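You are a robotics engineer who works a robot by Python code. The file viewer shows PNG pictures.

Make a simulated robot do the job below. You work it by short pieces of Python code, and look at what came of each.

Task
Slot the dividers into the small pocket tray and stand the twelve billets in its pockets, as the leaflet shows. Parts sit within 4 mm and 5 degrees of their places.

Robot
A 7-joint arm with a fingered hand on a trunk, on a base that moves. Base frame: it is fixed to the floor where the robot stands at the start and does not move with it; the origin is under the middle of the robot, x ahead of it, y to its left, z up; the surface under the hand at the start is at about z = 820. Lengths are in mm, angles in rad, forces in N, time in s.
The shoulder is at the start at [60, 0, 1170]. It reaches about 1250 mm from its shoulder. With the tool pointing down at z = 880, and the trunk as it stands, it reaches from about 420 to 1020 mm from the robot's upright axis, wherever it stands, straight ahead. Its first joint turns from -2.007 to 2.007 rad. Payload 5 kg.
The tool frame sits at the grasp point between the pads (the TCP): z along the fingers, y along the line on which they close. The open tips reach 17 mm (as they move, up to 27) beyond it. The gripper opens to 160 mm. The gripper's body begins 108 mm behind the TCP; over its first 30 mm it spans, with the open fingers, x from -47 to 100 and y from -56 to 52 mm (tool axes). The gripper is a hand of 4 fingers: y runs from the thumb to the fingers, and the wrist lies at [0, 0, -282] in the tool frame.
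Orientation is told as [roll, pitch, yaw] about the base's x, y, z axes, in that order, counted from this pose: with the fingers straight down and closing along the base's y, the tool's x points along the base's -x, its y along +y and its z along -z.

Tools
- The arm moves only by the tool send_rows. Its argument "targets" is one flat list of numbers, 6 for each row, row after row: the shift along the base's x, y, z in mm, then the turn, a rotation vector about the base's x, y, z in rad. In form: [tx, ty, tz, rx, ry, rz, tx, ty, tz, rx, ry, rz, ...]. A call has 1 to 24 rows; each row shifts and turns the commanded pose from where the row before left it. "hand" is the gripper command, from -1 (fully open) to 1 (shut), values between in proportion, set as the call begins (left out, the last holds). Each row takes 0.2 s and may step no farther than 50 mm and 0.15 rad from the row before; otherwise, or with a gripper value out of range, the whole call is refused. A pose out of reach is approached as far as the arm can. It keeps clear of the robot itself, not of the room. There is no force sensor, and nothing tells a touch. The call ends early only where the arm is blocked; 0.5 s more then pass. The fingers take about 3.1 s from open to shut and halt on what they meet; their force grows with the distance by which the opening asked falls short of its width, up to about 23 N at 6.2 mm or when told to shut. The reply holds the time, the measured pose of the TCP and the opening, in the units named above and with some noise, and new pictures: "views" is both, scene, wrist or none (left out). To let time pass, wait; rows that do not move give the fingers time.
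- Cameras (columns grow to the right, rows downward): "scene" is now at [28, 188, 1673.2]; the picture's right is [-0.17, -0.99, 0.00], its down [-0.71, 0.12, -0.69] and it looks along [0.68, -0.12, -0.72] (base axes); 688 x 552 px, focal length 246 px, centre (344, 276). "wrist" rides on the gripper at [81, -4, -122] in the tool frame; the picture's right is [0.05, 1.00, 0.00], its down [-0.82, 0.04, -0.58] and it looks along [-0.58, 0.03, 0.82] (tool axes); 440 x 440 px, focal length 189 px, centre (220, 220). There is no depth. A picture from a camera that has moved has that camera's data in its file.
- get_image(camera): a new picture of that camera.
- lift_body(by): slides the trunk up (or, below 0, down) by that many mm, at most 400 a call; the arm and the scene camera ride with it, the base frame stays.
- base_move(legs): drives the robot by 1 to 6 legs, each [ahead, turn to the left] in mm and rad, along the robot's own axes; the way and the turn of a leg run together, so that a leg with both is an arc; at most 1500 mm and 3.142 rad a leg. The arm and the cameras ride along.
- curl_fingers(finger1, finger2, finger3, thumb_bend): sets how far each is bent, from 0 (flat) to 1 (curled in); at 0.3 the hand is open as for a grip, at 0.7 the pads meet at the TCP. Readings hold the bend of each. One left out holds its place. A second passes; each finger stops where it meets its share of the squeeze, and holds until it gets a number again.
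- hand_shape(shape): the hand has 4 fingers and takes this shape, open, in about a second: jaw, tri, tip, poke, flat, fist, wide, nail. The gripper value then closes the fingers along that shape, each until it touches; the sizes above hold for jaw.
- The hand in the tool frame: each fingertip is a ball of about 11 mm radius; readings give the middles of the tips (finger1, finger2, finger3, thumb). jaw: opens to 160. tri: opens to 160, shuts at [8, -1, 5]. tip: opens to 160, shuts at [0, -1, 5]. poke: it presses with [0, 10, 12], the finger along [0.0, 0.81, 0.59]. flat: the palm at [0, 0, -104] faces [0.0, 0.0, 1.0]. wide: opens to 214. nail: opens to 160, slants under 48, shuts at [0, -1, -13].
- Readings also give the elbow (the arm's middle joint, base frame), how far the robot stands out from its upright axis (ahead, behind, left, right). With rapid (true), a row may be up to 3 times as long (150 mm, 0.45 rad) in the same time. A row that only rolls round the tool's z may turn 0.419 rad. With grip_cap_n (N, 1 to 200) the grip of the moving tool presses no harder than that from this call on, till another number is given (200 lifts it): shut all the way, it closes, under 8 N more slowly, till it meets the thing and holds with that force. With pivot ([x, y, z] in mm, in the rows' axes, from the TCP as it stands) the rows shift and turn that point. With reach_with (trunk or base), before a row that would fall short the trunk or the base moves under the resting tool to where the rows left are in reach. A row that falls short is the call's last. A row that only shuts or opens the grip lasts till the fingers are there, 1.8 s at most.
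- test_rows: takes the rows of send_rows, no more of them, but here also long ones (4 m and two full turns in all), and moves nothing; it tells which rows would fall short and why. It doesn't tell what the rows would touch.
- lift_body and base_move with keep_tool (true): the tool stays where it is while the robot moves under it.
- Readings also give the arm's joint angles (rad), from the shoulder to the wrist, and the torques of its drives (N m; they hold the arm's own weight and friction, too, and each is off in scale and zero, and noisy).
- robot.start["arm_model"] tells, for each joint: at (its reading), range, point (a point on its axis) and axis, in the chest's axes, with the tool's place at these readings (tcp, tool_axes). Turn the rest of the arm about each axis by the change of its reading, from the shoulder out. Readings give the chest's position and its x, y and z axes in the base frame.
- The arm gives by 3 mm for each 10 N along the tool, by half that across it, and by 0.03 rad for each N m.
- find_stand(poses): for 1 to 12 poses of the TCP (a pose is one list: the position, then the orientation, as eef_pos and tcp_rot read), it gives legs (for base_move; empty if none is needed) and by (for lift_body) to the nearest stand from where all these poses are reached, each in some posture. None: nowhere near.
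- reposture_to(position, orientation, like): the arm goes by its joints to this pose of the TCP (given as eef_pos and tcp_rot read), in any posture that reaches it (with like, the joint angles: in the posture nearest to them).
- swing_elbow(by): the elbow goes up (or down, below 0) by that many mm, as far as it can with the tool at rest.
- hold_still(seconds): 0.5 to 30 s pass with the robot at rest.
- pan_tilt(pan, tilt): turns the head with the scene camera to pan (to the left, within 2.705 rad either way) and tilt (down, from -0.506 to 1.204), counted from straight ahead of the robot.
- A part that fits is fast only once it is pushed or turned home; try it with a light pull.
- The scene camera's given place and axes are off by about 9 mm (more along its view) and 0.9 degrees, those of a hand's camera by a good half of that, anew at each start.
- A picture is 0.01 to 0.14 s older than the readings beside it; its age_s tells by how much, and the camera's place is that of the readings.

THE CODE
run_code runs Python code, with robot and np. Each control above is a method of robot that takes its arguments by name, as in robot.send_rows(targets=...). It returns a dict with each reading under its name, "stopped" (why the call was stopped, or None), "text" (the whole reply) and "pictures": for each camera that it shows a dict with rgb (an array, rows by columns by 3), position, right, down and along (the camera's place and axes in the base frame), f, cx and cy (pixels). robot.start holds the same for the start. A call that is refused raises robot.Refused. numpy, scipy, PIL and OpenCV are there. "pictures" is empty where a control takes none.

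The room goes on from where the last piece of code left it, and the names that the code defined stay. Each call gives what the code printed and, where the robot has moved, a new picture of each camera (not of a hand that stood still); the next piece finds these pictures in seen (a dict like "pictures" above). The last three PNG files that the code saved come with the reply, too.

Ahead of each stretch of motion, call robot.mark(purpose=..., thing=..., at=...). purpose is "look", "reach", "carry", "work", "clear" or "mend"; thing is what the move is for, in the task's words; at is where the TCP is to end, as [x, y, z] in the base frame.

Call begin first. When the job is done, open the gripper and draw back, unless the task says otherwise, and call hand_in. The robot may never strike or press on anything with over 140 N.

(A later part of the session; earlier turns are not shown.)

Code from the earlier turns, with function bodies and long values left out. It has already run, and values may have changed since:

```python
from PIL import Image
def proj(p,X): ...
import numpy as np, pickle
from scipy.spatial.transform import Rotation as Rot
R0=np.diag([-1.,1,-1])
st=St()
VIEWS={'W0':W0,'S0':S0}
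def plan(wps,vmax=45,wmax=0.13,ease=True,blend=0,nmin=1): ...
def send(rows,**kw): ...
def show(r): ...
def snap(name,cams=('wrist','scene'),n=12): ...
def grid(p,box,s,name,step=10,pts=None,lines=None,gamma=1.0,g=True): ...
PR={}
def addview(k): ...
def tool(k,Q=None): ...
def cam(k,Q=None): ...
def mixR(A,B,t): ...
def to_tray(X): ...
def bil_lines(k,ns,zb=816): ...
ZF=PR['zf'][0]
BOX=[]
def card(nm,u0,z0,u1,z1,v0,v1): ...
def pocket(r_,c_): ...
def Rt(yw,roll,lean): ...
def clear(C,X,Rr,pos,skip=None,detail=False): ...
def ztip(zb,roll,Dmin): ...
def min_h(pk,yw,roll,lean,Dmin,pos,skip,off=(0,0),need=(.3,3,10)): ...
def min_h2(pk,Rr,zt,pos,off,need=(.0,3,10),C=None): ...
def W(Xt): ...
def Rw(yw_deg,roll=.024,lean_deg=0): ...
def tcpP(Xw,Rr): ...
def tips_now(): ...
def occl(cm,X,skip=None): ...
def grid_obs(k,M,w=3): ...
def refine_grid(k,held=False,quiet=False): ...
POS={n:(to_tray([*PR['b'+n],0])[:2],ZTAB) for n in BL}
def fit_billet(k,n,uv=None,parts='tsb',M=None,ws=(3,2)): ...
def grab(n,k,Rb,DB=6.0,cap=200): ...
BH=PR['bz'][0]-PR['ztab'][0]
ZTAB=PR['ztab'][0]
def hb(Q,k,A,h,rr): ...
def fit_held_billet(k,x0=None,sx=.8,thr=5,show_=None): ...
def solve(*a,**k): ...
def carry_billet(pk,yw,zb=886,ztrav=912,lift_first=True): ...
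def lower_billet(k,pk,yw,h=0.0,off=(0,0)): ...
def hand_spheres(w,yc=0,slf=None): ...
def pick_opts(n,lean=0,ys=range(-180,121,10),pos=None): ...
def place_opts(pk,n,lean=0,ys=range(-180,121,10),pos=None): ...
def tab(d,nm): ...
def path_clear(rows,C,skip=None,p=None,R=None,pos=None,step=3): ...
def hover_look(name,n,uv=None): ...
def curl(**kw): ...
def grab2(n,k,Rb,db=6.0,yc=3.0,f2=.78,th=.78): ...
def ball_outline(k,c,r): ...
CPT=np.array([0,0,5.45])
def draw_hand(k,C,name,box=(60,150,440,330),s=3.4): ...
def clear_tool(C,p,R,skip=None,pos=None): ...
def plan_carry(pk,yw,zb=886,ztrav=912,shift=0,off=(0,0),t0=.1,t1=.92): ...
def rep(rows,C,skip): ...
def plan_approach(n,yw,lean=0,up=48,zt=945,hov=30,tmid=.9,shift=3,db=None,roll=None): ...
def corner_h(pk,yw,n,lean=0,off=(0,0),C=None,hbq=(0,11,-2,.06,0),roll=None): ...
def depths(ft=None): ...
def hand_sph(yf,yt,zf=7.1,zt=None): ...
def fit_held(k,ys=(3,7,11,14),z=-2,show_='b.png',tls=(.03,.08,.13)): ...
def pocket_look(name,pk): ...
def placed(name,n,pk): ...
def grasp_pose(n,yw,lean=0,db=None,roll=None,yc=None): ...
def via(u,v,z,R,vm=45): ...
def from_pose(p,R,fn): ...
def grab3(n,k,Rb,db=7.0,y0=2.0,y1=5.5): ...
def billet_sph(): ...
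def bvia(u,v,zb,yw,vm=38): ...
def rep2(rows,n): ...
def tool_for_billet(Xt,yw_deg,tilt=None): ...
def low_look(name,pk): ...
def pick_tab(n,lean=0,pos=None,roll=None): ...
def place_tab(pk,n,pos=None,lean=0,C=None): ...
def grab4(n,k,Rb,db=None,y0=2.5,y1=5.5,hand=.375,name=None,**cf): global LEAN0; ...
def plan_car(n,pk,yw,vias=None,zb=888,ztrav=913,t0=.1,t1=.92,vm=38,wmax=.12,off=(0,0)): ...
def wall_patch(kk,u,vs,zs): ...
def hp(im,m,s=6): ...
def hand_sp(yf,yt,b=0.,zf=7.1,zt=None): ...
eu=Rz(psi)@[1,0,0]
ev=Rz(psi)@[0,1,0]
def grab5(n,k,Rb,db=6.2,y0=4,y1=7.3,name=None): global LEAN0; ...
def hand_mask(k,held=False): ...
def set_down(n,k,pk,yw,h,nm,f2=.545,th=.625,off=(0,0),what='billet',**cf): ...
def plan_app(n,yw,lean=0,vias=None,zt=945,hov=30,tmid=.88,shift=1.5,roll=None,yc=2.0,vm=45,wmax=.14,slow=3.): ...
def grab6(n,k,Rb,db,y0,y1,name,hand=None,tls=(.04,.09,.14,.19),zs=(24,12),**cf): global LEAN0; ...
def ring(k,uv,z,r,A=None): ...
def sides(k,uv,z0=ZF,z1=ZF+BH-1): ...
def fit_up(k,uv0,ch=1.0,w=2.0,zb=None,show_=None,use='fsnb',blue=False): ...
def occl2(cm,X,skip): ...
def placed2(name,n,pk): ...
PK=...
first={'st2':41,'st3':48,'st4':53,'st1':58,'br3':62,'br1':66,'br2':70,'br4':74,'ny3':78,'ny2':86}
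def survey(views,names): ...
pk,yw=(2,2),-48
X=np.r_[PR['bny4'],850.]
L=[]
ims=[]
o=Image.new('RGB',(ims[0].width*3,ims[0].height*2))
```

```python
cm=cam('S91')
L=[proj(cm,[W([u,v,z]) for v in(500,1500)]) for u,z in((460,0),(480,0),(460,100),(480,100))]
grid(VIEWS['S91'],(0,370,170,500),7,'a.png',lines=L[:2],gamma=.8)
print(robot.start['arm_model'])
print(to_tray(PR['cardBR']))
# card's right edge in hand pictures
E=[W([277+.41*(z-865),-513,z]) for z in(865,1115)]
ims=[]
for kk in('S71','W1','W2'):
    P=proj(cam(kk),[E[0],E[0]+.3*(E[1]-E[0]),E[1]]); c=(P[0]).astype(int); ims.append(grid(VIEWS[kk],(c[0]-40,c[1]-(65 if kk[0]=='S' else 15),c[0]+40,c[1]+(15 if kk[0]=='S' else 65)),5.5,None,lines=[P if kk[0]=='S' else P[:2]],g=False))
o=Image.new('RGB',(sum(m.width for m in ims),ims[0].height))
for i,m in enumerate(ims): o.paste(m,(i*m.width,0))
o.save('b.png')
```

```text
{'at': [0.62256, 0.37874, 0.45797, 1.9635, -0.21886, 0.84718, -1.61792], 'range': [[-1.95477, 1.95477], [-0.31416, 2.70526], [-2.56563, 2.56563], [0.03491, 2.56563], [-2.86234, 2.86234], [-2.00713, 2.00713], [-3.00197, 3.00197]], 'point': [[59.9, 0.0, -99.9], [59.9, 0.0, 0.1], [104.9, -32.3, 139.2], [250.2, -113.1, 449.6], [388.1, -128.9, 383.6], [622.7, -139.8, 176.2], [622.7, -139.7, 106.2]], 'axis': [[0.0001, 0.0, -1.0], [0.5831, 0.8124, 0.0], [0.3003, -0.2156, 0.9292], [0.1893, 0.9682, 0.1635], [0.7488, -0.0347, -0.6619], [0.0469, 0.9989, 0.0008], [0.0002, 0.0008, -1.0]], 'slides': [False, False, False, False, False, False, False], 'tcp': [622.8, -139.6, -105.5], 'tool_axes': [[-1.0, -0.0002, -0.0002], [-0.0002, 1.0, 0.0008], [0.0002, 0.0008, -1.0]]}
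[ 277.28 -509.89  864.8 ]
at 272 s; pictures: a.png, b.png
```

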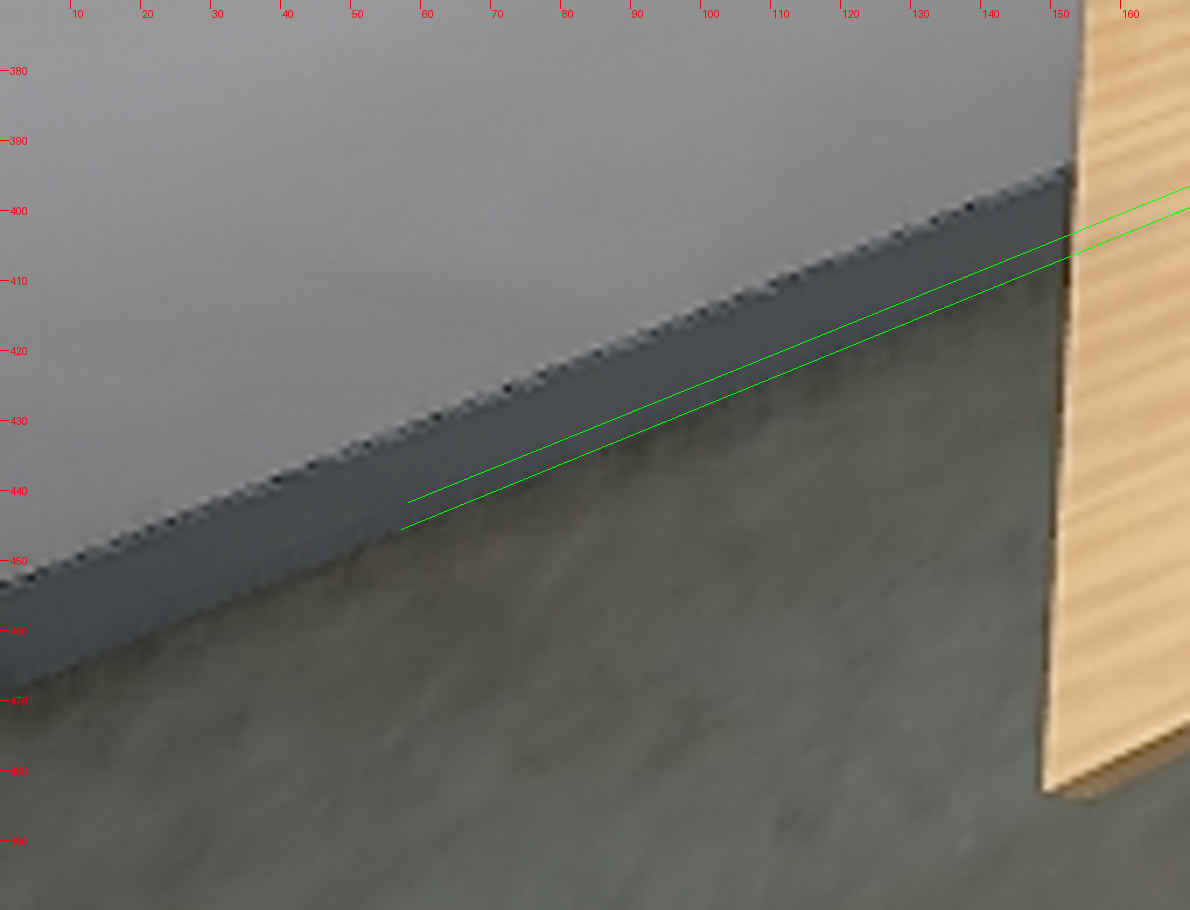

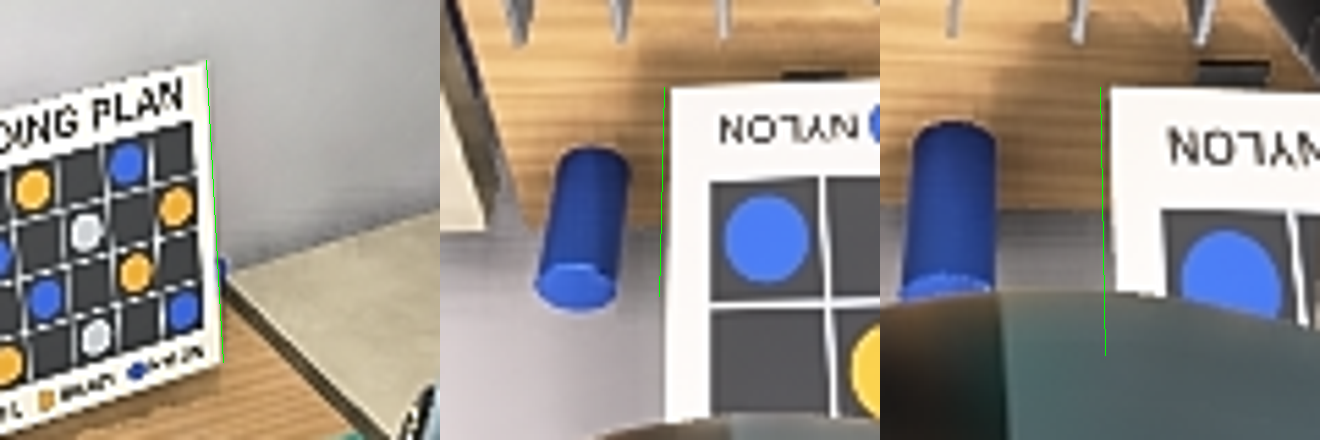

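```python
BOX[-4]=('wall',np.array([468+64.,0,1500]),np.array([64.,2000,1500]),None)
BOX[-1]=('planleg',np.array([345.,-360,859.5]),np.array([40.,110,40.5]),BOX[-1][3])
SH=np.array([60,0,1170.])
res=[]
for yc in(-8,0,9):
  for b in(0,.2):
    C=hand_sp(yc+36,yc-37,b)
    for roll in(-.08,-.02,.04):
      for y_ in list(range(-290,-135,10))+list(range(-40,51,10)):
        for ln in range(-45,46,5):
            G,Rb=grasp_pose('ny4',y_,ln,roll=roll,yc=yc); c=clear_tool(C,G,Rb,'ny4'); m=min(x[0] for x in c)
            if m>6:
                wr=G+Rb.as_matrix()@R0@[0,0,-282]; res.append((m,yc,b,roll,y_,ln,round(float(np.linalg.norm(wr-SH))),c))
res.sort(key=lambda x:-x[0])
for roll in(.04,-.02,-.08):
    print('roll',roll)
    for x in [x for x in res if x[3]==roll][:9]: print('  ',x)
    print('  lean<=25'); 
    for x in [x for x in res if x[3]==roll and abs(x[5])<=25][:6]: print('  ',x)
    print('  reach<955'); 
    for x in [x for x in res if x[3]==roll and x[6]<955][:6]: print('  ',x)
```

```text
roll 0.04
   (21.0, -8, 0, 0.04, -280, -45, 1127, [(21.0, 'wall'), (35.0, 'plan'), (21.0, 'wall')])
   (20.4, -8, 0, 0.04, -280, -40, 1116, [(20.4, 'wall'), (31.2, 'plan'), (20.4, 'wall')])
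   (19.7, -8, 0, 0.04, -280, -35, 1105, [(19.7, 'wall'), (27.4, 'plan'), (19.7, 'wall')])
   (18.9, -8, 0, 0.04, -280, -30, 1094, [(18.9, 'wall'), (23.7, 'plan'), (18.9, 'wall')])
   (18.1, -8, 0, 0.04, -290, -45, 1095, [(30.4, 'wall'), (18.1, 'plan'), (30.4, 'wall')])
   (18.1, -8, 0, 0.04, -280, -25, 1083, [(18.1, 'wall'), (20.0, 'plan'), (18.1, 'wall')])
   (16.2, -8, 0, 0.04, -280, -20, 1072, [(17.3, 'wall'), (16.2, 'plan'), (17.3, 'wall')])
   (14.7, -8, 0, 0.04, -290, -40, 1087, [(29.1, 'wall'), (14.7, 'plan'), (29.1, 'wall')])
   (14.5, 0, 0, 0.04, -290, -45, 1103, [(23.9, 'wall'), (14.5, 'plan'), (23.9, 'wall')])
  lean<=25
   (18.1, -8, 0, 0.04, -280, -25, 1083, [(18.1, 'wall'), (20.0, 'plan'), (18.1, 'wall')])
   (16.2, -8, 0, 0.04, -280, -20, 1072, [(17.3, 'wall'), (16.2, 'plan'), (17.3, 'wall')])
   (13.1, -8, 0, 0.04, -270, -25, 1101, [(13.1, 'wall'), (37.0, 'plan'), (13.1, 'wall')])
   (13.1, -8, 0, 0.04, -270, -20, 1087, [(13.1, 'wall'), (33.0, 'plan'), (13.1, 'wall')])
   (13.1, -8, 0, 0.04, -270, -15, 1072, [(13.1, 'wall'), (28.2, 'plan'), (13.1, 'wall')])
   (13.1, -8, 0, 0.04, -270, -10, 1059, [(13.1, 'wall'), (22.2, 'plan'), (13.1, 'wall')])
  reach<955
   (10.2, -8, 0, 0.04, -160, 30, 944, [(15.8, 'plan'), (12.4, 'wall'), (10.2, 'plan')])
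   (10.2, -8, 0.2, 0.04, -160, 30, 944, [(15.8, 'plan'), (11.8, 'wall'), (10.2, 'plan')])
   (10.0, -8, 0, 0.04, -160, 35, 934, [(14.0, 'plan'), (15.6, 'wall'), (10.0, 'plan')])
   (10.0, -8, 0.2, 0.04, -160, 35, 934, [(14.0, 'plan'), (13.7, 'wall'), (10.0, 'plan')])
   (9.9, -8, 0, 0.04, -160, 45, 918, [(11.7, 'plan'), (22.1, 'wall'), (9.9, 'plan')])
   (9.9, -8, 0.2, 0.04, -160, 45, 918, [(11.7, 'plan'), (18.0, 'wall'), (9.9, 'plan')])
roll -0.02
   (25.0, -8, 0, -0.02, -280, -45, 1112, [(25.0, 'wall'), (30.5, 'plan'), (25.0, 'wall')])
   (24.3, -8, 0, -0.02, -280, -40, 1101, [(24.3, 'wall'), (27.1, 'plan'), (24.3, 'wall')])
   (23.5, -8, 0, -0.02, -280, -35, 1090, [(23.5, 'wall'), (23.7, 'plan'), (23.5, 'wall')])
   (20.5, -8, 0, -0.02, -280, -30, 1079, [(22.7, 'wall'), (20.5, 'plan'), (22.7, 'wall')])
   (18.3, 0, 0, -0.02, -280, -45, 1119, [(18.3, 'wall'), (26.4, 'plan'), (18.3, 'wall')])
   (17.6, 0, 0, -0.02, -280, -40, 1108, [(17.6, 'wall'), (23.6, 'plan'), (17.6, 'wall')])
   (17.3, -8, 0, -0.02, -280, -25, 1068, [(21.9, 'wall'), (17.3, 'plan'), (21.9, 'wall')])
   (17.2, -8, 0, -0.02, -250, -5, 1040, [(17.8, 'wall'), (34.7, 'plan'), (17.2, 'plan')])
   (17.2, -8, 0.2, -0.02, -250, -5, 1040, [(17.8, 'wall'), (34.7, 'plan'), (17.2, 'plan')])
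  lean<=25
   (17.3, -8, 0, -0.02, -280, -25, 1068, [(21.9, 'wall'), (17.3, 'plan'), (21.9, 'wall')])
   (17.2, -8, 0, -0.02, -250, -5, 1040, [(17.8, 'wall'), (34.7, 'plan'), (17.2, 'plan')])
   (17.2, -8, 0.2, -0.02, -250, -5, 1040, [(17.8, 'wall'), (34.7, 'plan'), (17.2, 'plan')])
   (16.7, -8, 0, -0.02, -270, -25, 1087, [(16.7, 'wall'), (34.4, 'plan'), (16.7, 'wall')])
   (16.7, -8, 0, -0.02, -270, -20, 1073, [(16.7, 'wall'), (31.1, 'plan'), (16.7, 'wall')])
   (16.7, -8, 0, -0.02, -270, -15, 1058, [(16.7, 'wall'), (27.2, 'plan'), (16.7, 'wall')])
  reach<955
   (13.1, -8, 0, -0.02, -160, 40, 941, [(13.8, 'plan'), (13.5, 'wall'), (13.1, 'plan')])
   (12.9, -8, 0, -0.02, -160, 45, 933, [(13.2, 'plan'), (16.3, 'wall'), (12.9, 'plan')])
   (12.9, -8, 0.2, -0.02, -160, 45, 933, [(13.2, 'plan'), (13.5, 'wall'), (12.9, 'plan')])
   (11.7, -8, 0.2, -0.02, -160, 40, 941, [(13.8, 'plan'), (11.7, 'wall'), (13.1, 'plan')])
   (10.8, -8, 0, -0.02, -160, 35, 949, [(14.9, 'plan'), (10.8, 'wall'), (13.3, 'plan')])
   (10.5, -8, 0, -0.02, -170, 25, 952, [(22.8, 'plan'), (27.5, 'wall'), (10.5, 'plan')])
roll -0.08
   (25.8, -8, 0, -0.08, -280, -45, 1097, [(29.0, 'wall'), (25.8, 'plan'), (29.0, 'wall')])
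   (22.9, -8, 0, -0.08, -280, -40, 1086, [(28.3, 'wall'), (22.9, 'plan'), (28.3, 'wall')])
   (21.7, 0, 0, -0.08, -280, -45, 1104, [(22.4, 'wall'), (21.7, 'plan'), (22.4, 'wall')])
   (20.7, -8, 0, -0.08, -240, -5, 1036, [(23.7, 'wall'), (47.3, 'plan'), (20.7, 'plan')])
   (20.7, -8, 0.2, -0.08, -240, -5, 1036, [(23.7, 'wall'), (47.3, 'plan'), (20.7, 'plan')])
   (20.4, -8, 0, -0.08, -270, -45, 1128, [(20.4, 'wall'), (43.4, 'plan'), (20.4, 'wall')])
   (20.4, -8, 0, -0.08, -270, -40, 1115, [(20.4, 'wall'), (40.5, 'plan'), (20.4, 'wall')])
   (20.4, -8, 0, -0.08, -270, -35, 1101, [(20.4, 'wall'), (37.5, 'plan'), (20.4, 'wall')])
   (20.4, -8, 0, -0.08, -270, -30, 1087, [(20.4, 'wall'), (34.5, 'plan'), (20.4, 'wall')])
  lean<=25
   (20.7, -8, 0, -0.08, -240, -5, 1036, [(23.7, 'wall'), (47.3, 'plan'), (20.7, 'plan')])
   (20.7, -8, 0.2, -0.08, -240, -5, 1036, [(23.7, 'wall'), (47.3, 'plan'), (20.7, 'plan')])
   (20.4, -8, 0, -0.08, -270, -25, 1073, [(20.4, 'wall'), (31.6, 'plan'), (20.4, 'wall')])
   (20.4, -8, 0, -0.08, -270, -20, 1059, [(20.4, 'wall'), (28.8, 'plan'), (20.4, 'wall')])
   (20.4, -8, 0, -0.08, -270, -15, 1044, [(20.4, 'wall'), (25.8, 'plan'), (20.4, 'wall')])
   (20.4, -8, 0, -0.08, -270, -10, 1030, [(20.4, 'wall'), (21.6, 'plan'), (20.4, 'wall')])
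  reach<955
   (13.1, -8, 0, -0.08, -170, 30, 951, [(19.3, 'plan'), (25.9, 'wall'), (13.1, 'plan')])
   (13.1, -8, 0.2, -0.08, -170, 30, 951, [(19.3, 'plan'), (22.8, 'wall'), (13.1, 'plan')])
   (11.7, -8, 0, -0.08, -170, 35, 938, [(16.7, 'plan'), (28.1, 'wall'), (11.7, 'plan')])
   (11.7, -8, 0.2, -0.08, -170, 35, 938, [(16.7, 'plan'), (23.9, 'wall'), (11.7, 'plan')])
   (10.7, -8, 0, -0.08, -180, 25, 947, [(27.9, 'plan'), (47.1, 'wall'), (10.7, 'plan')])
   (10.7, -8, 0.2, -0.08, -180, 25, 947, [(27.9, 'plan'), (40.7, 'wall'), (10.7, 'plan')])
at 272 s; pictures: none, as the robot has not moved
```

```python
def tri(obs):
    A=np.zeros((3,3)); b=np.zeros(3)
    for kk,uv in obs:
        cm=cam(kk); d=cm['along']+cm['right']*(uv[0]-cm['cx'])/cm['f']+cm['down']*(uv[1]-cm['cy'])/cm['f']; d/=np.linalg.norm(d); M=np.eye(3)-np.outer(d,d); A+=M; b+=M@cm['position']
    X_=np.linalg.solve(A,b); return to_tray(X_),[np.round(proj(cam(kk),[X_])[0]-uv,1) for kk,uv in obs]
P0,P1,P2_=[proj(cam(kk),[X])[0].astype(int) for kk in('W0','W1','W2')]
print('neighbour corner',tri([('W0',P0+[-45+172/5,-50+273/5]),('W1',P1+[-45+(585-450)/5,-50+259/5]),('W2',P2_+[-45+(999-900)/5,-50+243/5])]))
cS=proj(cam('S71'),[E[0]])[0].astype(int)
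print('with scene',tri([('S71',cS+[-40+229/5.5,-65+273/5.5]),('W1',P1+[-45+(585-450)/5,-50+259/5]),('W2',P2_+[-45+(999-900)/5,-50+243/5])]))
print('own corner',tri([('W1',P1+[-45+(625-450)/5,-50+256/5]),('W2',P2_+[-45+(1046-900)/5,-50+244/5]),('W68',(150+580/7,200+708/7))]))
def hb_for(lean,roll,yc,depth):
    Rb=Rw(0,roll,lean); ax=(Rb.as_matrix()@R0).T@[0,0,-1]; q=np.zeros(5); q[:3]=CPT+[0,yc,0]-depth*ax
    v=np.cross([0,0,1],ax); v=v/np.linalg.norm(v)*np.arccos(ax[2]); q[3:]=v[:2]; return q
sv=PR['hb'].copy()
for ln in(25,30):
  for rl in(0,.04):
    PR['hb']=hb_for(ln,rl,-7,5)
    for y_ in(-200,-190,-180,-170,-160,-20,-10,0,10,20):
        print(ln,rl,y_,clear_tool(hand_sp(23,-37,0),*tool_for_billet([*pocket(0,4),ZF+3],y_),'ny4'))
PR['hb']=sv
```

```text
neighbour corner (array([ 436.35, -632.77,  819.34]), [array([ 0.1, -0.3]), array([-0.2,  0.2]), array([0.1, 0.2])])
with scene (array([ 428.23, -631.22,  825.38]), [array([-0.2,  0.5]), array([-0.7,  0.3]), array([0.1, 0.7])])
own corner (array([ 434.55, -608.02,  819.39]), [array([-0.2,  0.2]), array([ 0.2, -0.1]), array([-0. , -0.1])])
25 0 -200 [(3.1, 'div'), (-5.4, 'rim'), (36.7, 'br2')]
25 0 -190 [(3.0, 'div'), (0.6, 'rim'), (38.2, 'br2')]
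25 0 -180 [(3.0, 'div'), (4.7, 'rim'), (41.7, 'br2')]
25 0 -170 [(3.0, 'div'), (7.9, 'rim'), (41.3, 'st2')]
25 0 -160 [(3.1, 'div'), (9.3, 'rim'), (40.6, 'st2')]
25 0 -20 [(3.1, 'div'), (17.3, 'rim'), (33.0, 'rim')]
25 0 -10 [(3.0, 'div'), (2.0, 'rim'), (33.1, 'rim')]
25 0 0 [(3.0, 'div'), (-8.8, 'rim'), (34.3, 'rim')]
25 0 10 [(3.0, 'div'), (-6.2, 'br1'), (34.8, 'rim')]
25 0 20 [(3.1, 'div'), (-6.2, 'br1'), (34.8, 'rim')]
25 0.04 -200 [(3.1, 'div'), (-1.7, 'rim'), (39.1, 'br2')]
25 0.04 -190 [(3.0, 'div'), (3.9, 'rim'), (40.3, 'br2')]
25 0.04 -180 [(3.0, 'div'), (8.0, 'rim'), (41.8, 'st2')]
25 0.04 -170 [(3.0, 'div'), (10.6, 'rim'), (39.2, 'st2')]
25 0.04 -160 [(3.1, 'div'), (11.8, 'rim'), (38.3, 'st2')]
25 0.04 -20 [(3.1, 'div'), (21.9, 'rim'), (35.2, 'rim')]
25 0.04 -10 [(3.0, 'div'), (4.5, 'rim'), (35.2, 'rim')]
25 0.04 0 [(3.0, 'div'), (-4.0, 'rim'), (33.9, 'rim')]
25 0.04 10 [(3.0, 'div'), (-1.4, 'br1'), (33.0, 'rim')]
25 0.04 20 [(3.1, 'div'), (-1.4, 'br1'), (33.0, 'rim')]
30 0 -200 [(3.1, 'div'), (-8.1, 'rim'), (34.0, 'br2')]
30 0 -190 [(3.1, 'div'), (-2.5, 'rim'), (34.9, 'br2')]
30 0 -180 [(3.1, 'div'), (1.5, 'rim'), (37.8, 'br2')]
30 0 -170 [(3.1, 'div'), (5.4, 'rim'), (37.8, 'st2')]
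30 0 -160 [(3.2, 'div'), (7.2, 'rim'), (37.7, 'st2')]
30 0 -20 [(2.7, 'rim'), (18.2, 'rim'), (30.8, 'rim')]
30 0 -10 [(3.1, 'div'), (2.3, 'rim'), (30.8, 'rim')]
30 0 0 [(3.1, 'div'), (-12.0, 'rim'), (31.3, 'rim')]
30 0 10 [(3.1, 'div'), (-9.4, 'br1'), (32.4, 'rim')]
30 0 20 [(3.2, 'div'), (-9.4, 'br1'), (32.4, 'rim')]
30 0.04 -200 [(3.0, 'div'), (-5.0, 'rim'), (36.3, 'br2')]
30 0.04 -190 [(3.0, 'div'), (0.7, 'rim'), (37.0, 'br2')]
30 0.04 -180 [(3.0, 'div'), (4.4, 'rim'), (37.8, 'st2')]
30 0.04 -170 [(3.0, 'div'), (7.6, 'rim'), (35.8, 'st2')]
30 0.04 -160 [(3.1, 'div'), (9.3, 'rim'), (35.5, 'st2')]
30 0.04 -20 [(3.0, 'div'), (22.7, 'rim'), (32.8, 'rim')]
30 0.04 -10 [(3.0, 'div'), (3.8, 'rim'), (32.8, 'rim')]
30 0.04 0 [(3.0, 'div'), (-7.4, 'rim'), (30.9, 'rim')]
30 0.04 10 [(3.0, 'div'), (-4.8, 'br1'), (30.6, 'rim')]
30 0.04 20 [(3.1, 'div'), (-4.8, 'br1'), (30.6, 'rim')]
at 272 s; pictures: none, as the robot has not moved
```

```python
res=[]
for yc in(-8,-14):
    C=hand_sp(yc+35,yc-36,0)
    for roll in(-.02,.01,.04):
      for y_ in range(-172,-155,2):
        for ln in(24,27,30,33):
            G,Rb=grasp_pose('ny4',y_,ln,roll=roll,yc=yc); c=clear_tool(C,G,Rb,'ny4'); c2=clear_tool(C,G+[0,0,28],Rb,'ny4'); m=min(x[0] for x in c+c2[1:])
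            wr=G+Rb.as_matrix()@R0@[0,0,-282]; D=float(np.linalg.norm(wr-SH))
            if D<953: res.append((m,yc,roll,y_,ln,round(D),c,c2[2]))
res.sort(key=lambda x:-x[0])
for x in res[:8]: print(x)
print()
for x in [x for x in res if x[2]>0][:8]: print(x)
print(np.linalg.norm(np.array([250.2,-113.1,449.6])-[59.9,0,0.1]),np.linalg.norm(np.array([250.2,-113.1,449.6])-[622.7,-139.8,176.2]))
```

```text
(10.5, -14, -0.02, -164, 33, 948, [(19.4, 'plan'), (16.6, 'wall'), (16.6, 'plan')], (10.5, 'plan'))
(10.3, -14, -0.02, -166, 30, 951, [(20.8, 'plan'), (19.6, 'wall'), (16.2, 'plan')], (10.3, 'plan'))
(10.2, -14, 0.01, -162, 30, 952, [(19.8, 'plan'), (12.7, 'wall'), (16.2, 'plan')], (10.2, 'plan'))
(10.0, -14, 0.01, -160, 33, 951, [(18.7, 'plan'), (10.0, 'wall'), (16.9, 'plan')], (10.7, 'plan'))
(9.9, -14, 0.01, -162, 33, 946, [(18.7, 'plan'), (14.5, 'wall'), (15.8, 'plan')], (9.9, 'plan'))
(9.8, -14, -0.02, -166, 33, 944, [(19.5, 'plan'), (21.2, 'wall'), (15.6, 'plan')], (9.8, 'plan'))
(9.5, -14, -0.02, -168, 30, 946, [(21.3, 'plan'), (24.3, 'wall'), (15.2, 'plan')], (9.5, 'plan'))
(9.5, -14, 0.04, -160, 30, 949, [(19.1, 'plan'), (10.5, 'wall'), (15.3, 'plan')], (9.5, 'plan'))

(10.2, -14, 0.01, -162, 30, 952, [(19.8, 'plan'), (12.7, 'wall'), (16.2, 'plan')], (10.2, 'plan'))
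(10.0, -14, 0.01, -160, 33, 951, [(18.7, 'plan'), (10.0, 'wall'), (16.9, 'plan')], (10.7, 'plan'))
(9.9, -14, 0.01, -162, 33, 946, [(18.7, 'plan'), (14.5, 'wall'), (15.8, 'plan')], (9.9, 'plan'))
(9.5, -14, 0.04, -160, 30, 949, [(19.1, 'plan'), (10.5, 'wall'), (15.3, 'plan')], (9.5, 'plan'))
(9.4, -14, 0.01, -164, 30, 948, [(20.1, 'plan'), (17.2, 'wall'), (15.2, 'plan')], (9.4, 'plan'))
(9.3, -14, 0.04, -160, 33, 943, [(18.1, 'plan'), (12.4, 'wall'), (15.1, 'plan')], (9.3, 'plan'))
(9.2, -14, 0.01, -166, 27, 952, [(22.1, 'plan'), (20.1, 'wall'), (14.8, 'plan')], (9.2, 'plan'))
(9.0, -14, 0.01, -164, 33, 941, [(18.9, 'plan'), (19.0, 'wall'), (14.7, 'plan')], (9.0, 'plan'))
501.0548373182321 462.83549993491215
at 272 s; pictures: none, as the robot has not moved
```

```python
YW,LN,RL,YB=-163,32,.01,-14
G,Rb=grasp_pose('ny4',YW,LN,roll=RL,yc=YB); Cap=hand_sp(YB+35,YB-36,0); Cnow=hand_sp(43,-27,0)
for dz in(28,20):
  print('dz',dz)
  for dv in(0,-6,-12,-18,-24):
    print(dv,[ (min(x[0] for x in clear_tool(Cap,G+du*eu+dv*ev+[0,0,dz],Rb,'ny4'))) for du in(-140,-120,-100,-80,-60,-40,-20,0)], round(float(np.linalg.norm(G+dv*ev+[0,0,dz]+Rb.as_matrix()@R0@[0,0,-282]-SH))))
sv=PR['hb'].copy(); PR['hb']=hb_for(LN,RL,YB+2,5)
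for y_ in(-175,-170,-165,-160,-155): print(y_,clear_tool(hand_sp(18,-42,0),*tool_for_billet([*pocket(0,4),ZF+2],y_),'ny4'))
PR['hb']=sv
H=G-75*eu-18*ev+[0,0,32]; Rc=st.R; p0=st.p+[0,0,3]
wps=[(p0+[0,0,32],Rc,15),via(-32,5,950,mixR(Rc,Rb,.04),30),via(60,-420,955,mixR(Rc,Rb,.8)),via(160,-565,940,Rb,45),(H-50*eu+[0,0,6],Rb,36),(H,Rb,22)]
rows=np.vstack([[0,0,3,0,0,0],from_pose(p0,Rc,lambda:plan(wps,blend=1,wmax=.145))])
for q,o in zip(rows,path_clear(rows,Cnow,None)): print(np.round(q,2),o)
```

```text
dz 28
0 [44.8, 27.5, 11.9, 4.0, 2.7, 2.2, 1.9, 9.6] 945
-6 [46.8, 30.3, 16.4, 10.0, 8.7, 8.2, 7.9, 14.6] 949
-12 [49.4, 33.8, 21.3, 16.0, 14.7, 14.2, 13.9, 16.1] 952
-18 [52.4, 37.7, 26.5, 22.0, 20.7, 20.2, 19.9, 16.1] 956
-24 [55.8, 42.1, 31.9, 28.0, 26.7, 26.2, 25.9, 16.1] 960
dz 20
0 [41.9, 24.7, 9.8, 3.9, 2.7, 2.1, 2.2, 11.2] 945
-6 [44.0, 27.8, 14.6, 9.9, 8.7, 8.1, 8.1, 16.1] 949
-12 [46.7, 31.5, 19.7, 15.8, 14.6, 14.1, 14.1, 16.1] 953
-18 [49.8, 35.6, 25.2, 21.8, 20.6, 20.1, 20.0, 16.1] 956
-24 [53.4, 40.1, 30.7, 27.8, 26.6, 26.1, 26.0, 16.1] 960
-175 [(2.4, 'div'), (5.8, 'rim'), (36.6, 'st2')]
-170 [(2.4, 'div'), (7.8, 'rim'), (36.3, 'st2')]
-165 [(2.4, 'div'), (9.1, 'rim'), (36.3, 'st2')]
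-160 [(2.5, 'div'), (9.9, 'rim'), (35.9, 'rim')]
-155 [(2.7, 'div'), (9.9, 'rim'), (35.7, 'rim')]
[0. 0. 3. 0. 0. 0.] [(-0.6, 'div'), (21.7, 'ny2'), (33.8, 'st1'), array([474., 165., 893.])]
[0.   0.   9.11 0.   0.   0.  ] [(1.8, 'ny1'), (26.3, 'ny2'), (38.9, 'st1'), array([474., 165., 902.])]
[ 0.84 -0.88 13.5   0.    0.   -0.  ] [(7.5, 'ny1'), (36.2, 'ny2'), (49.4, 'st1'), array([474., 164., 915.])]
[ 4.5  -4.92 18.27  0.01  0.   -0.03] [(19.6, 'ny1'), (50.5, 'ny2'), (64.3, 'st1'), array([479., 159., 934.])]
[ 11.2  -15.95  16.17   0.02   0.    -0.07] [(36.8, 'ny1'), (68.9, 'ny2'), (81.3, 'st1'), array([490., 144., 950.])]
[ 16.97 -29.43   6.14   0.04   0.01  -0.12] [(50.1, 'st1'), (83.3, 'br1'), (93.2, 'st1'), array([507., 114., 956.])]
[ 18.86 -35.04   0.4    0.05   0.01  -0.13] [(45.1, 'br4'), (92.5, 'rim'), (96.4, 'br4'), array([526.,  79., 956.])]
[ 18.86 -35.04   0.4    0.05   0.01  -0.13] [(45.0, 'br4'), (91.7, 'rim'), (95.5, 'ny3'), array([545.,  44., 957.])]
[ 18.86 -35.04   0.4    0.05   0.01  -0.13] [(47.7, 'br4'), (91.0, 'rim'), (92.1, 'rim'), array([564.,   9., 957.])]
[ 18.86 -35.04   0.4    0.05   0.01  -0.13] [(42.9, 'rim'), (90.1, 'rim'), (89.7, 'rim'), array([583., -26., 957.])]
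[ 18.86 -35.04   0.4    0.05   0.01  -0.13] [(43.0, 'rim'), (101.7, 'rim'), (90.1, 'rim'), array([601., -61., 958.])]
[ 18.86 -35.04   0.4    0.05   0.01  -0.13] [(54.4, 'rim'), (115.1, 'rim'), (98.0, 'rim'), array([620., -96., 958.])]
[ 18.86 -35.04   0.4    0.05   0.01  -0.13] [(79.0, 'rim'), (147.1, 'rim'), (113.7, 'rim'), array([ 639., -131.,  959.])]
[ 18.86 -35.04   0.4    0.05   0.01  -0.13] [(109.3, 'rim'), (159.7, 'plan'), (135.0, 'rim'), array([ 658., -166.,  959.])]
[ 19.26 -34.84   0.29   0.05   0.01  -0.13] [(142.1, 'rim'), (158.7, 'plan'), (159.9, 'rim'), array([ 677., -201.,  959.])]
[ 23.39 -32.75  -0.86   0.04   0.01  -0.12] [(176.0, 'rim'), (153.8, 'plan'), (187.1, 'rim'), array([ 701., -234.,  958.])]
[ 30.46 -29.18  -2.83   0.04   0.01  -0.1 ] [(176.1, 'plan'), (146.3, 'plan'), (212.0, 'plan'), array([ 731., -263.,  956.])]
[ 33.79 -27.5   -3.76   0.03   0.01  -0.09] [(155.9, 'plan'), (145.6, 'plan'), (197.0, 'plan'), array([ 765., -291.,  952.])]
[ 33.8  -26.97  -3.82   0.03   0.01  -0.09] [(144.1, 'plan'), (152.7, 'plan'), (189.5, 'plan'), array([ 799., -317.,  948.])]
[ 33.95 -19.53  -4.6    0.02   0.    -0.07] [(130.0, 'plan'), (166.3, 'plan'), (178.7, 'plan'), array([ 833., -337.,  943.])]
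[34.21 -6.24 -5.98  0.01  0.   -0.02] [(102.9, 'plan'), (168.8, 'plan'), (149.1, 'plan'), array([ 867., -343.,  937.])]
[34.34  0.14 -6.65  0.    0.    0.  ] [(76.7, 'plan'), (157.8, 'plan'), (118.0, 'plan'), array([ 901., -343.,  931.])]
[31.35  1.39 -5.77  0.    0.    0.  ] [(58.0, 'plan'), (147.4, 'plan'), (90.6, 'plan'), array([ 933., -342.,  925.])]
[24.87  4.09 -3.87  0.    0.    0.  ] [(47.8, 'plan'), (123.4, 'wall'), (69.1, 'plan'), array([ 957., -338.,  921.])]
[18.33  5.01 -2.38  0.    0.    0.  ] [(41.9, 'plan'), (104.4, 'wall'), (53.3, 'plan'), array([ 976., -333.,  919.])]
[12.73  3.73 -1.59  0.    0.    0.  ] [(36.9, 'plan'), (91.1, 'wall'), (43.1, 'plan'), array([ 988., -329.,  917.])]
at 272 s; pictures: none, as the robot has not moved
```

```python
H=G-78*eu-17*ev+[0,0,31]
wps=[(p0+[0,0,32],Rc,16),via(-30,-2,950,mixR(Rc,Rb,.05),34),via(75,-420,950,mixR(Rc,Rb,.82),48),via(175,-570,932,Rb,48),(H-40*eu+[0,0,4],Rb,42),(H,Rb,28)]
rows=np.vstack([[0,0,3,0,0,0],from_pose(p0,Rc,lambda:plan(wps,blend=1,wmax=.148))])
o=path_clear(rows,Cnow,None); print(len(rows),np.linalg.norm(rows[:,:3],axis=1).max(),np.linalg.norm(rows[:,3:],axis=1).max(),[min(x[g] for x in o[3:]) for g in range(3)])
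print(robot.test_rows(targets=[float(x) for x in rows[:24].ravel()])['text'].split('\n')[0])
def merge(rows,n):
    out=[]
    for i in range(0,len(rows),n):
        R_=Rot.identity()
        for q in rows[i:i+n]: R_=Rot.from_rotvec(q[3:])*R_
        out.append(np.r_[rows[i:i+n,:3].sum(0),R_.as_rotvec()])
    return np.array(out)
P=[H]+[G+du*eu+dv*ev+[0,0,dz] for du,dv,dz in((-30,-14,29),(-4,-11,27),(0,-2.5,21),(0,0,10),(0,0,0),(0,-8,12),(-10,-16,28),(-120,-18,40))]
tr=np.vstack([merge(rows,2)]+[np.r_[P[i+1]-P[i],0,0,0] for i in range(len(P)-1)])
r_=robot.test_rows(targets=[float(x) for x in tr.ravel()]); print(r_['text'])
```

```text
24 46.695719529205185 0.14397846854838306 [(21.9, 'ny1'), (52.3, 'ny2'), (44.3, 'plan')]
every row is in reach
every row is in reach
fingertips at the last pose, as now bent (base frame): [[1027.0, -435.0, 953.0], [971.0, -376.0, 920.0], [985.0, -466.0, 923.0], [934.0, -324.0, 922.0]]
at 272 s; pictures: scene, wrist
```

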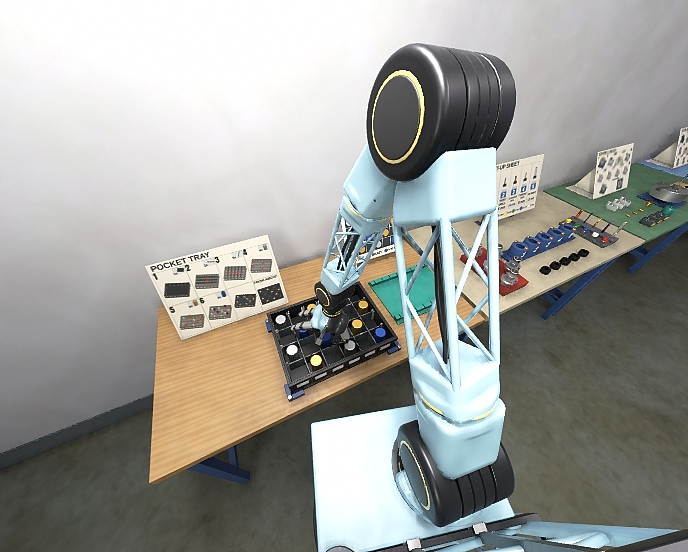

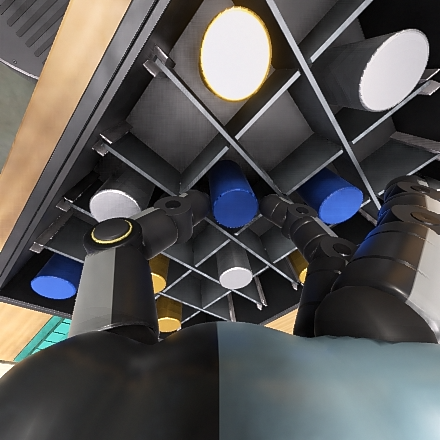

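```python
robot.mark(purpose='reach',thing='nylon billet',at=[float(x) for x in G])
r=send(rows); show(r); print(r['joint angles'],r['elbow'],r['chest position'])
if not r['stopped']:
    curl(finger1=0,finger2=.65,finger3=0,thumb_bend=.51)
    k=hover_look('92','ny4')
    o=fit_up(k,'ny4',POS['ny4'][0],zb=ZTAB,show_='b.png'); print(o)
    cm=cam(k); L=bil_lines(k,['ny4'],ZTAB)+[proj(cm,[W([277+.41*(z-865),-513,z]) for z in(865,900,940,980)])]
    grid(VIEWS[k],(0,0,440,440),2,'a.png',lines=L,g=False)
```

```text
t 277.1 pos [985.2, -328.8, 915.7] rot [0.015, 0.555, -2.558] cmd [ 985.33 -328.78  916.21] [ 0.01    0.5585 -2.5599] grip 138.9
[0.524, 1.145, 0.12, 0.929, 0.497, 0.841, 0.208] [471.0, -231.1, 1337.8] [0.1, 0.5, 1169.9]
t 278.3 pos [985.2, -328.8, 915.2] rot [0.017, 0.557, -2.558] cmd [ 985.33 -328.78  916.21] [ 0.01    0.5585 -2.5599] grip 152.0
  bend [0.03, 0.57, 0.0, 0.58] [[30.2, 123.1, -14.2], [0.1, 35.0, 6.1], [-30.9, 124.8, -16.0], [0.4, -40.1, 5.2]]
ny4 [1049.75 -276.74] n 37 rms 0.45
  moved [-0.47  0.52] tray [ 386.94 -563.61] act-cmd [-0.4   0.16 -0.99]
(array([ 386.89, -563.71]), array([0.24, 0.18]), 34, 0.5354399436571747)
at 278 s; pictures: scene, wrist, b.png, a.png
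```

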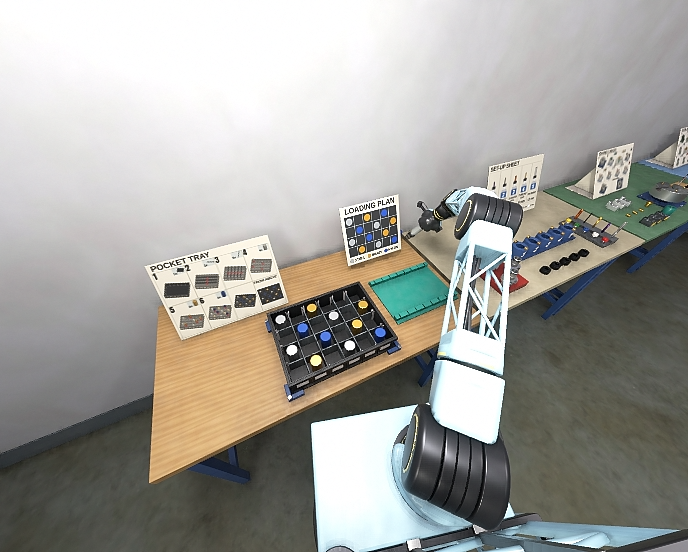

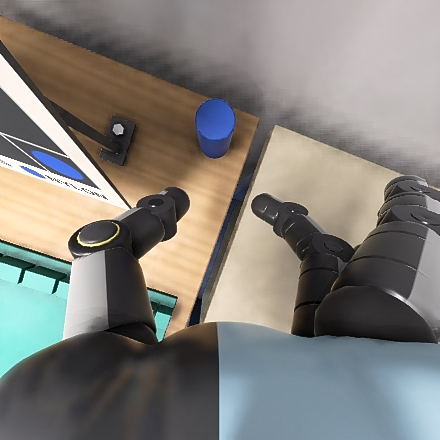

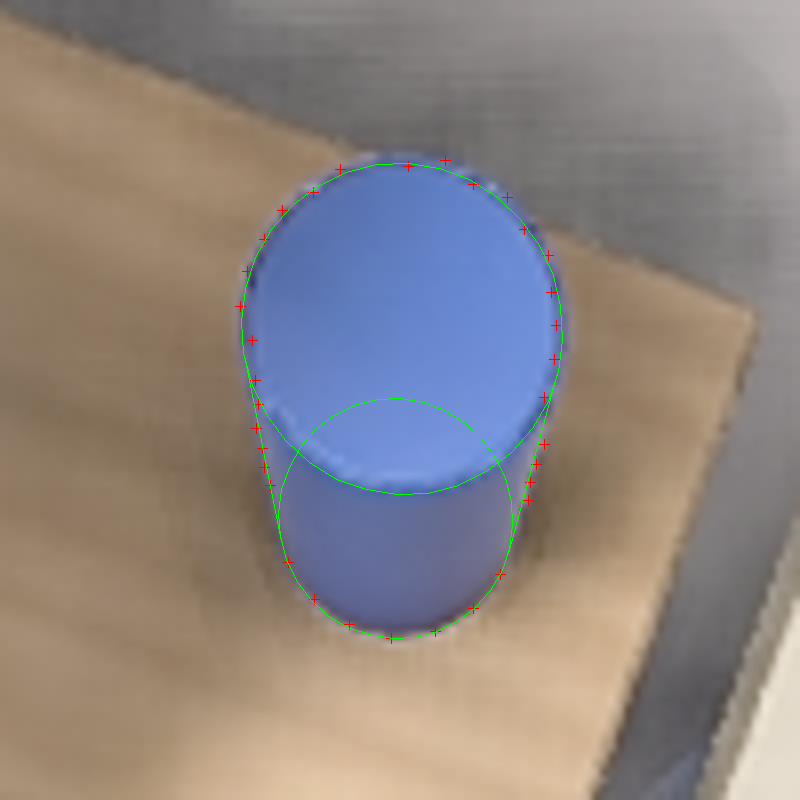

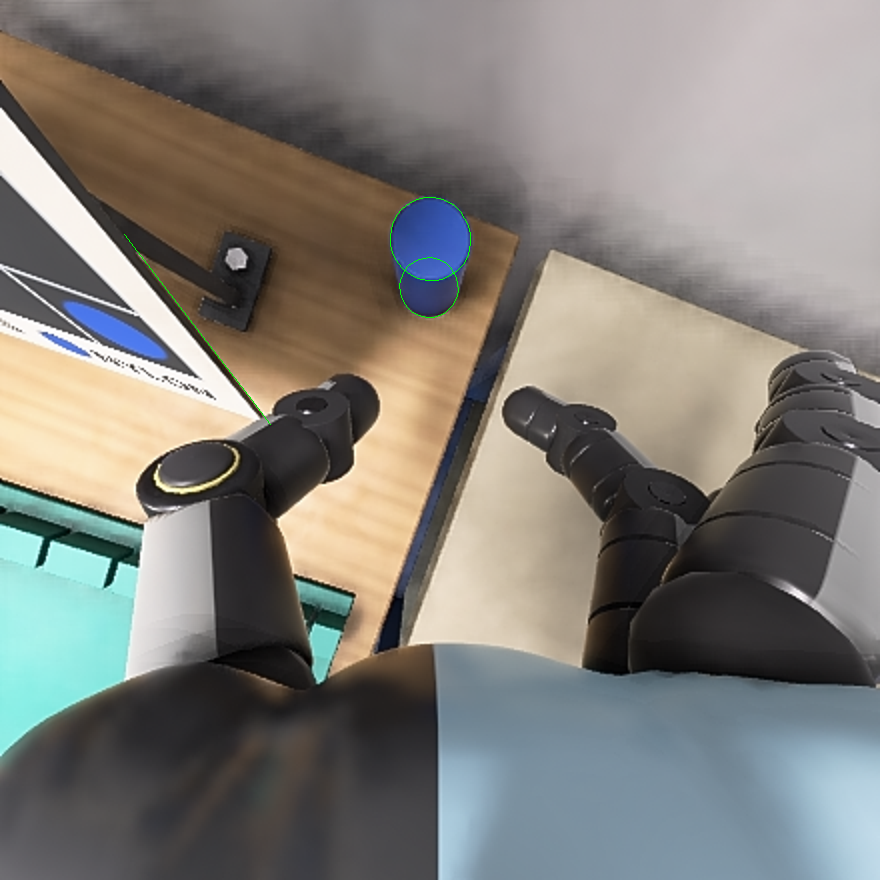

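```python
G,Rb=grasp_pose('ny4',YW,LN,roll=RL,yc=YB,db=5.5)
P=[st.p]+[G+du*eu+dv*ev+[0,0,dz] for du,dv,dz in((-66,-16,30),(-46,-15,29),(-26,-14,28),(-11,-12,27),(-3,-10,26))]
rows=np.array([np.r_[P[i+1]-P[i],0,0,0] for i in range(len(P)-1)])
print([o[:3] for o in path_clear(rows,Cap,None)])
r=send(rows); show(r); print(r['bend'],r['fingertips'],r['joint torques'],r['joint angles'])
k=hover_look('93','ny4')
o=fit_up(k,'ny4',POS['ny4'][0],zb=ZTAB,show_='b.png'); print(o)
cm=cam(k); L=bil_lines(k,['ny4'],ZTAB)+[proj(cm,[W([277+.41*(z-865),-513,z]) for z in(865,900,940,980)])]
grid(VIEWS[k],(0,0,440,440),2,'a.png',lines=L,g=False)
```

```text
[[(18.9, 'plan'), (82.4, 'wall'), (34.1, 'plan')], [(16.7, 'plan'), (62.4, 'wall'), (21.1, 'plan')], [(15.2, 'plan'), (42.4, 'wall'), (15.2, 'plan')], [(12.9, 'ny4'), (27.4, 'wall'), (14.2, 'plan')], [(10.6, 'ny4'), (19.4, 'wall'), (14.9, 'plan')]]
t 279.9 pos [1053.1, -300.9, 908.7] rot [0.015, 0.555, -2.558] cmd [1054.87 -300.46  911.41] [ 0.01    0.5585 -2.5599] grip 162.6
[0.03, 0.64, 0.0, 0.51] [[30.2, 123.1, -14.2], [0.0, 22.3, 7.2], [-30.9, 124.8, -16.0], [0.5, -50.3, 4.2]] [-1.44, -56.08, 2.4, -16.64, 0.88, -0.56, 0.12] [0.431, 1.328, 0.075, 0.552, 0.463, 0.988, 0.361]
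ny4 [1050.28 -277.25] n 31 rms 1.0
  moved [ 0.53 -0.51] tray [ 387.31 -564.25] act-cmd [-1.76  0.23 -2.12]
(array([ 385.67, -562.79]), array([0.36, 0.33]), 14, 0.5054558023816632)
at 280 s; pictures: scene, wrist, b.png, a.png
```

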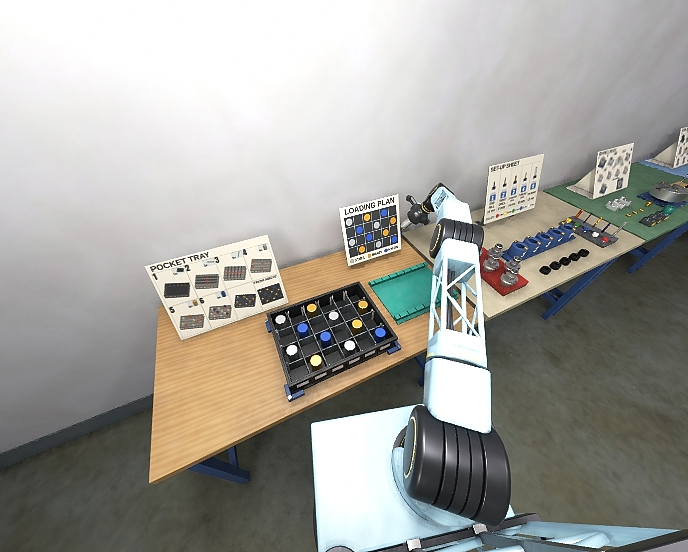

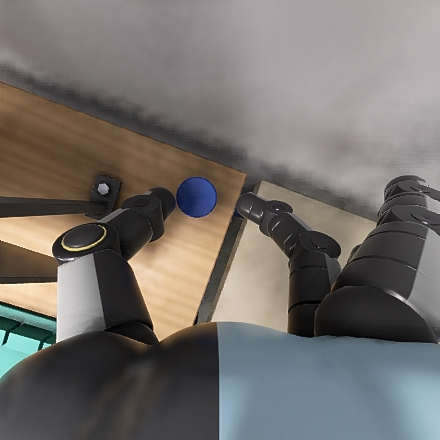

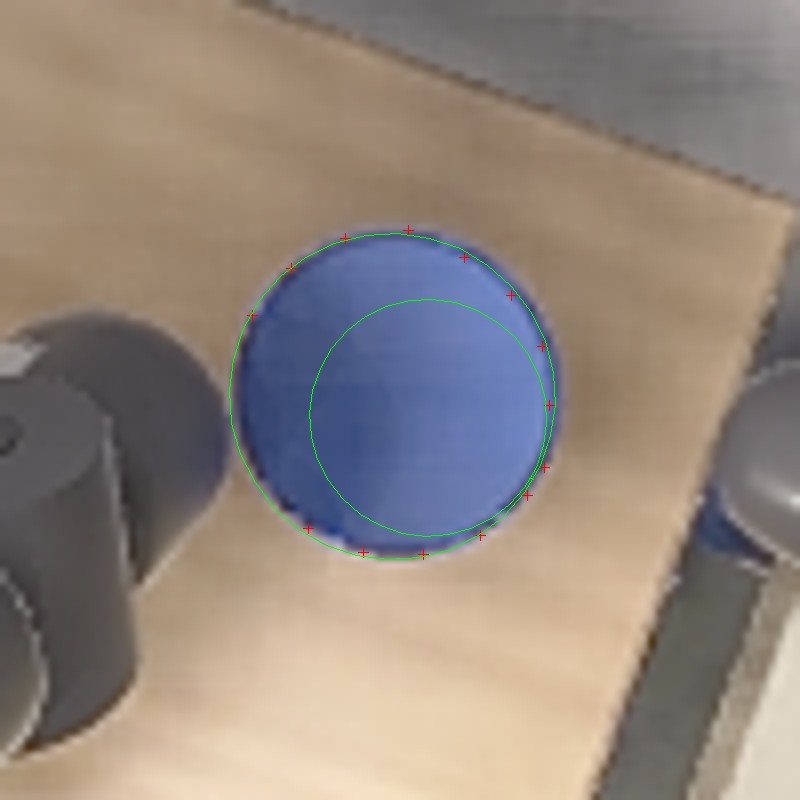

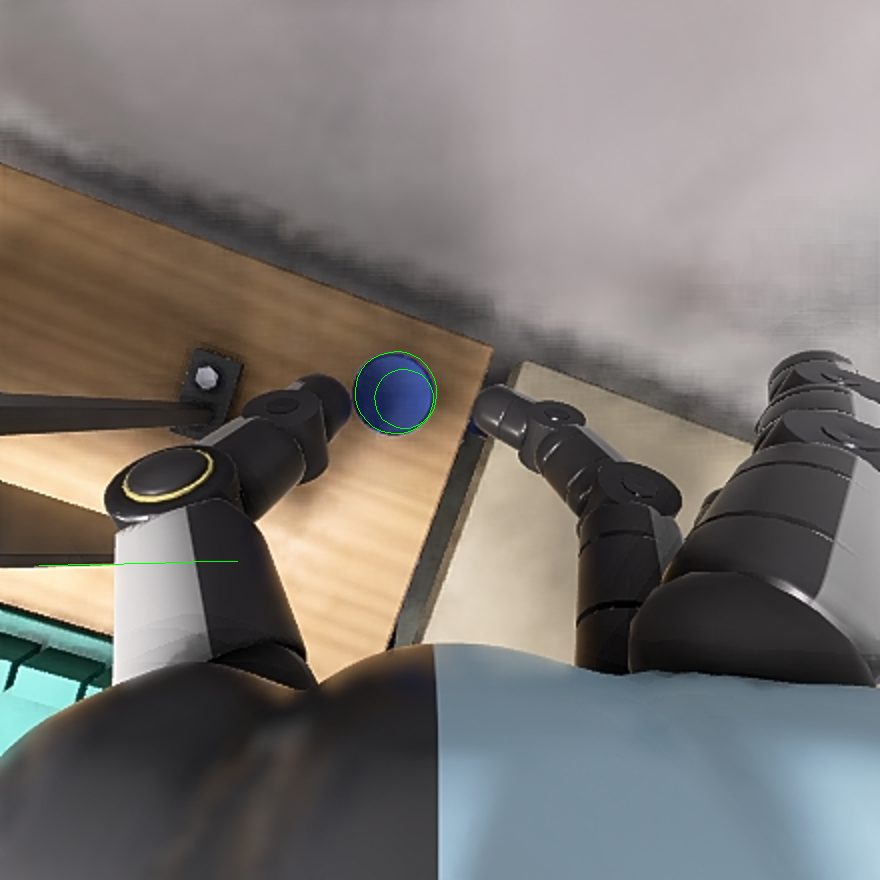

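```python
PR['bny4']=W([386.1,-563.2,0])[:2]; POS['ny4']=(np.array([386.1,-563.2]),ZTAB)
t,R=tool(k); off=(st.p-t)*[.8,.8,.8]
Rb_=Rw(YW,RL,LN); Gc=tcpP(np.r_[PR['bny4'],PR['bz'][0]-5.3],Rb_)+off; ey=Rb_.as_matrix()@R0@[0,1,0]
Ga=Gc+13.2*ey; Gb=Gc+11.3*ey
P=[st.p,Ga+[0,0,23]+3*ey,Ga+[0,0,17],Ga+[0,0,9],(Ga+Gb)/2+[0,0,3],Gb]
rows=np.array([np.r_[P[i+1]-P[i],0,0,0] for i in range(len(P)-1)]); print(np.round(rows[:,:3],1))
print([o[:3] for o in path_clear(rows,hand_sp(22.3,-50.3,0),None,p=t)])
r=send(rows); show(r); print(r['bend'],r['fingertips'],r['joint torques'])
snap('94',('wrist',)); addview('W94'); o=fit_up('W94','ny4',POS['ny4'][0],zb=ZTAB,show_='b.png'); print(o)
t,R=tool('W94'); x=R.T@(W([*o[0],ZTAB+BH])-t); ax=R.T@[0,0,-1]; ft=np.array(r['fingertips']); print('top in tool',x,'axis',ax,'depth',[(ft[i]-x)@ax for i in(1,3)],'off-line',np.cross(ax,[0,1,0])@(x-CPT))
```

```text
[[ 1.7  8.6 -1.1]
 [-1.6  2.5 -6. ]
 [ 0.   0.  -8. ]
 [-0.5  0.8 -6. ]
 [-0.5  0.8 -3. ]]
[[(9.5, 'ny4'), (17.0, 'wall'), (10.9, 'plan')], [(8.3, 'ny4'), (17.3, 'wall'), (9.4, 'plan')], [(5.6, 'ny4'), (17.8, 'wall'), (9.9, 'plan')], [(4.5, 'ny4'), (17.9, 'wall'), (11.1, 'plan')], [(3.5, 'ny4'), (18.2, 'wall'), (11.1, 'plan')]]
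t 281.2 pos [1052.9, -287.4, 885.2] rot [0.017, 0.557, -2.558] cmd [1053.95 -287.79  887.28] [ 0.01    0.5585 -2.5599] grip 162.6
[0.03, 0.65, 0.0, 0.51] [[30.2, 123.1, -14.2], [-0.8, 20.9, 5.8], [-30.9, 124.8, -16.0], [0.5, -50.3, 4.2]] [-1.08, -55.5, 2.68, -16.59, 1.05, -0.49, 0.09]
(array([ 386.25, -563.02]), array([0.18, 0.19]), 14, 0.4395992185145871)
top in tool [  1.96 -11.52   0.68] axis [-0.53 -0.01  0.85] depth [np.float64(5.368489114321609), np.float64(4.295364478938017)] off-line 0.8545974433627174
at 281 s; pictures: scene, wrist, b.png
```

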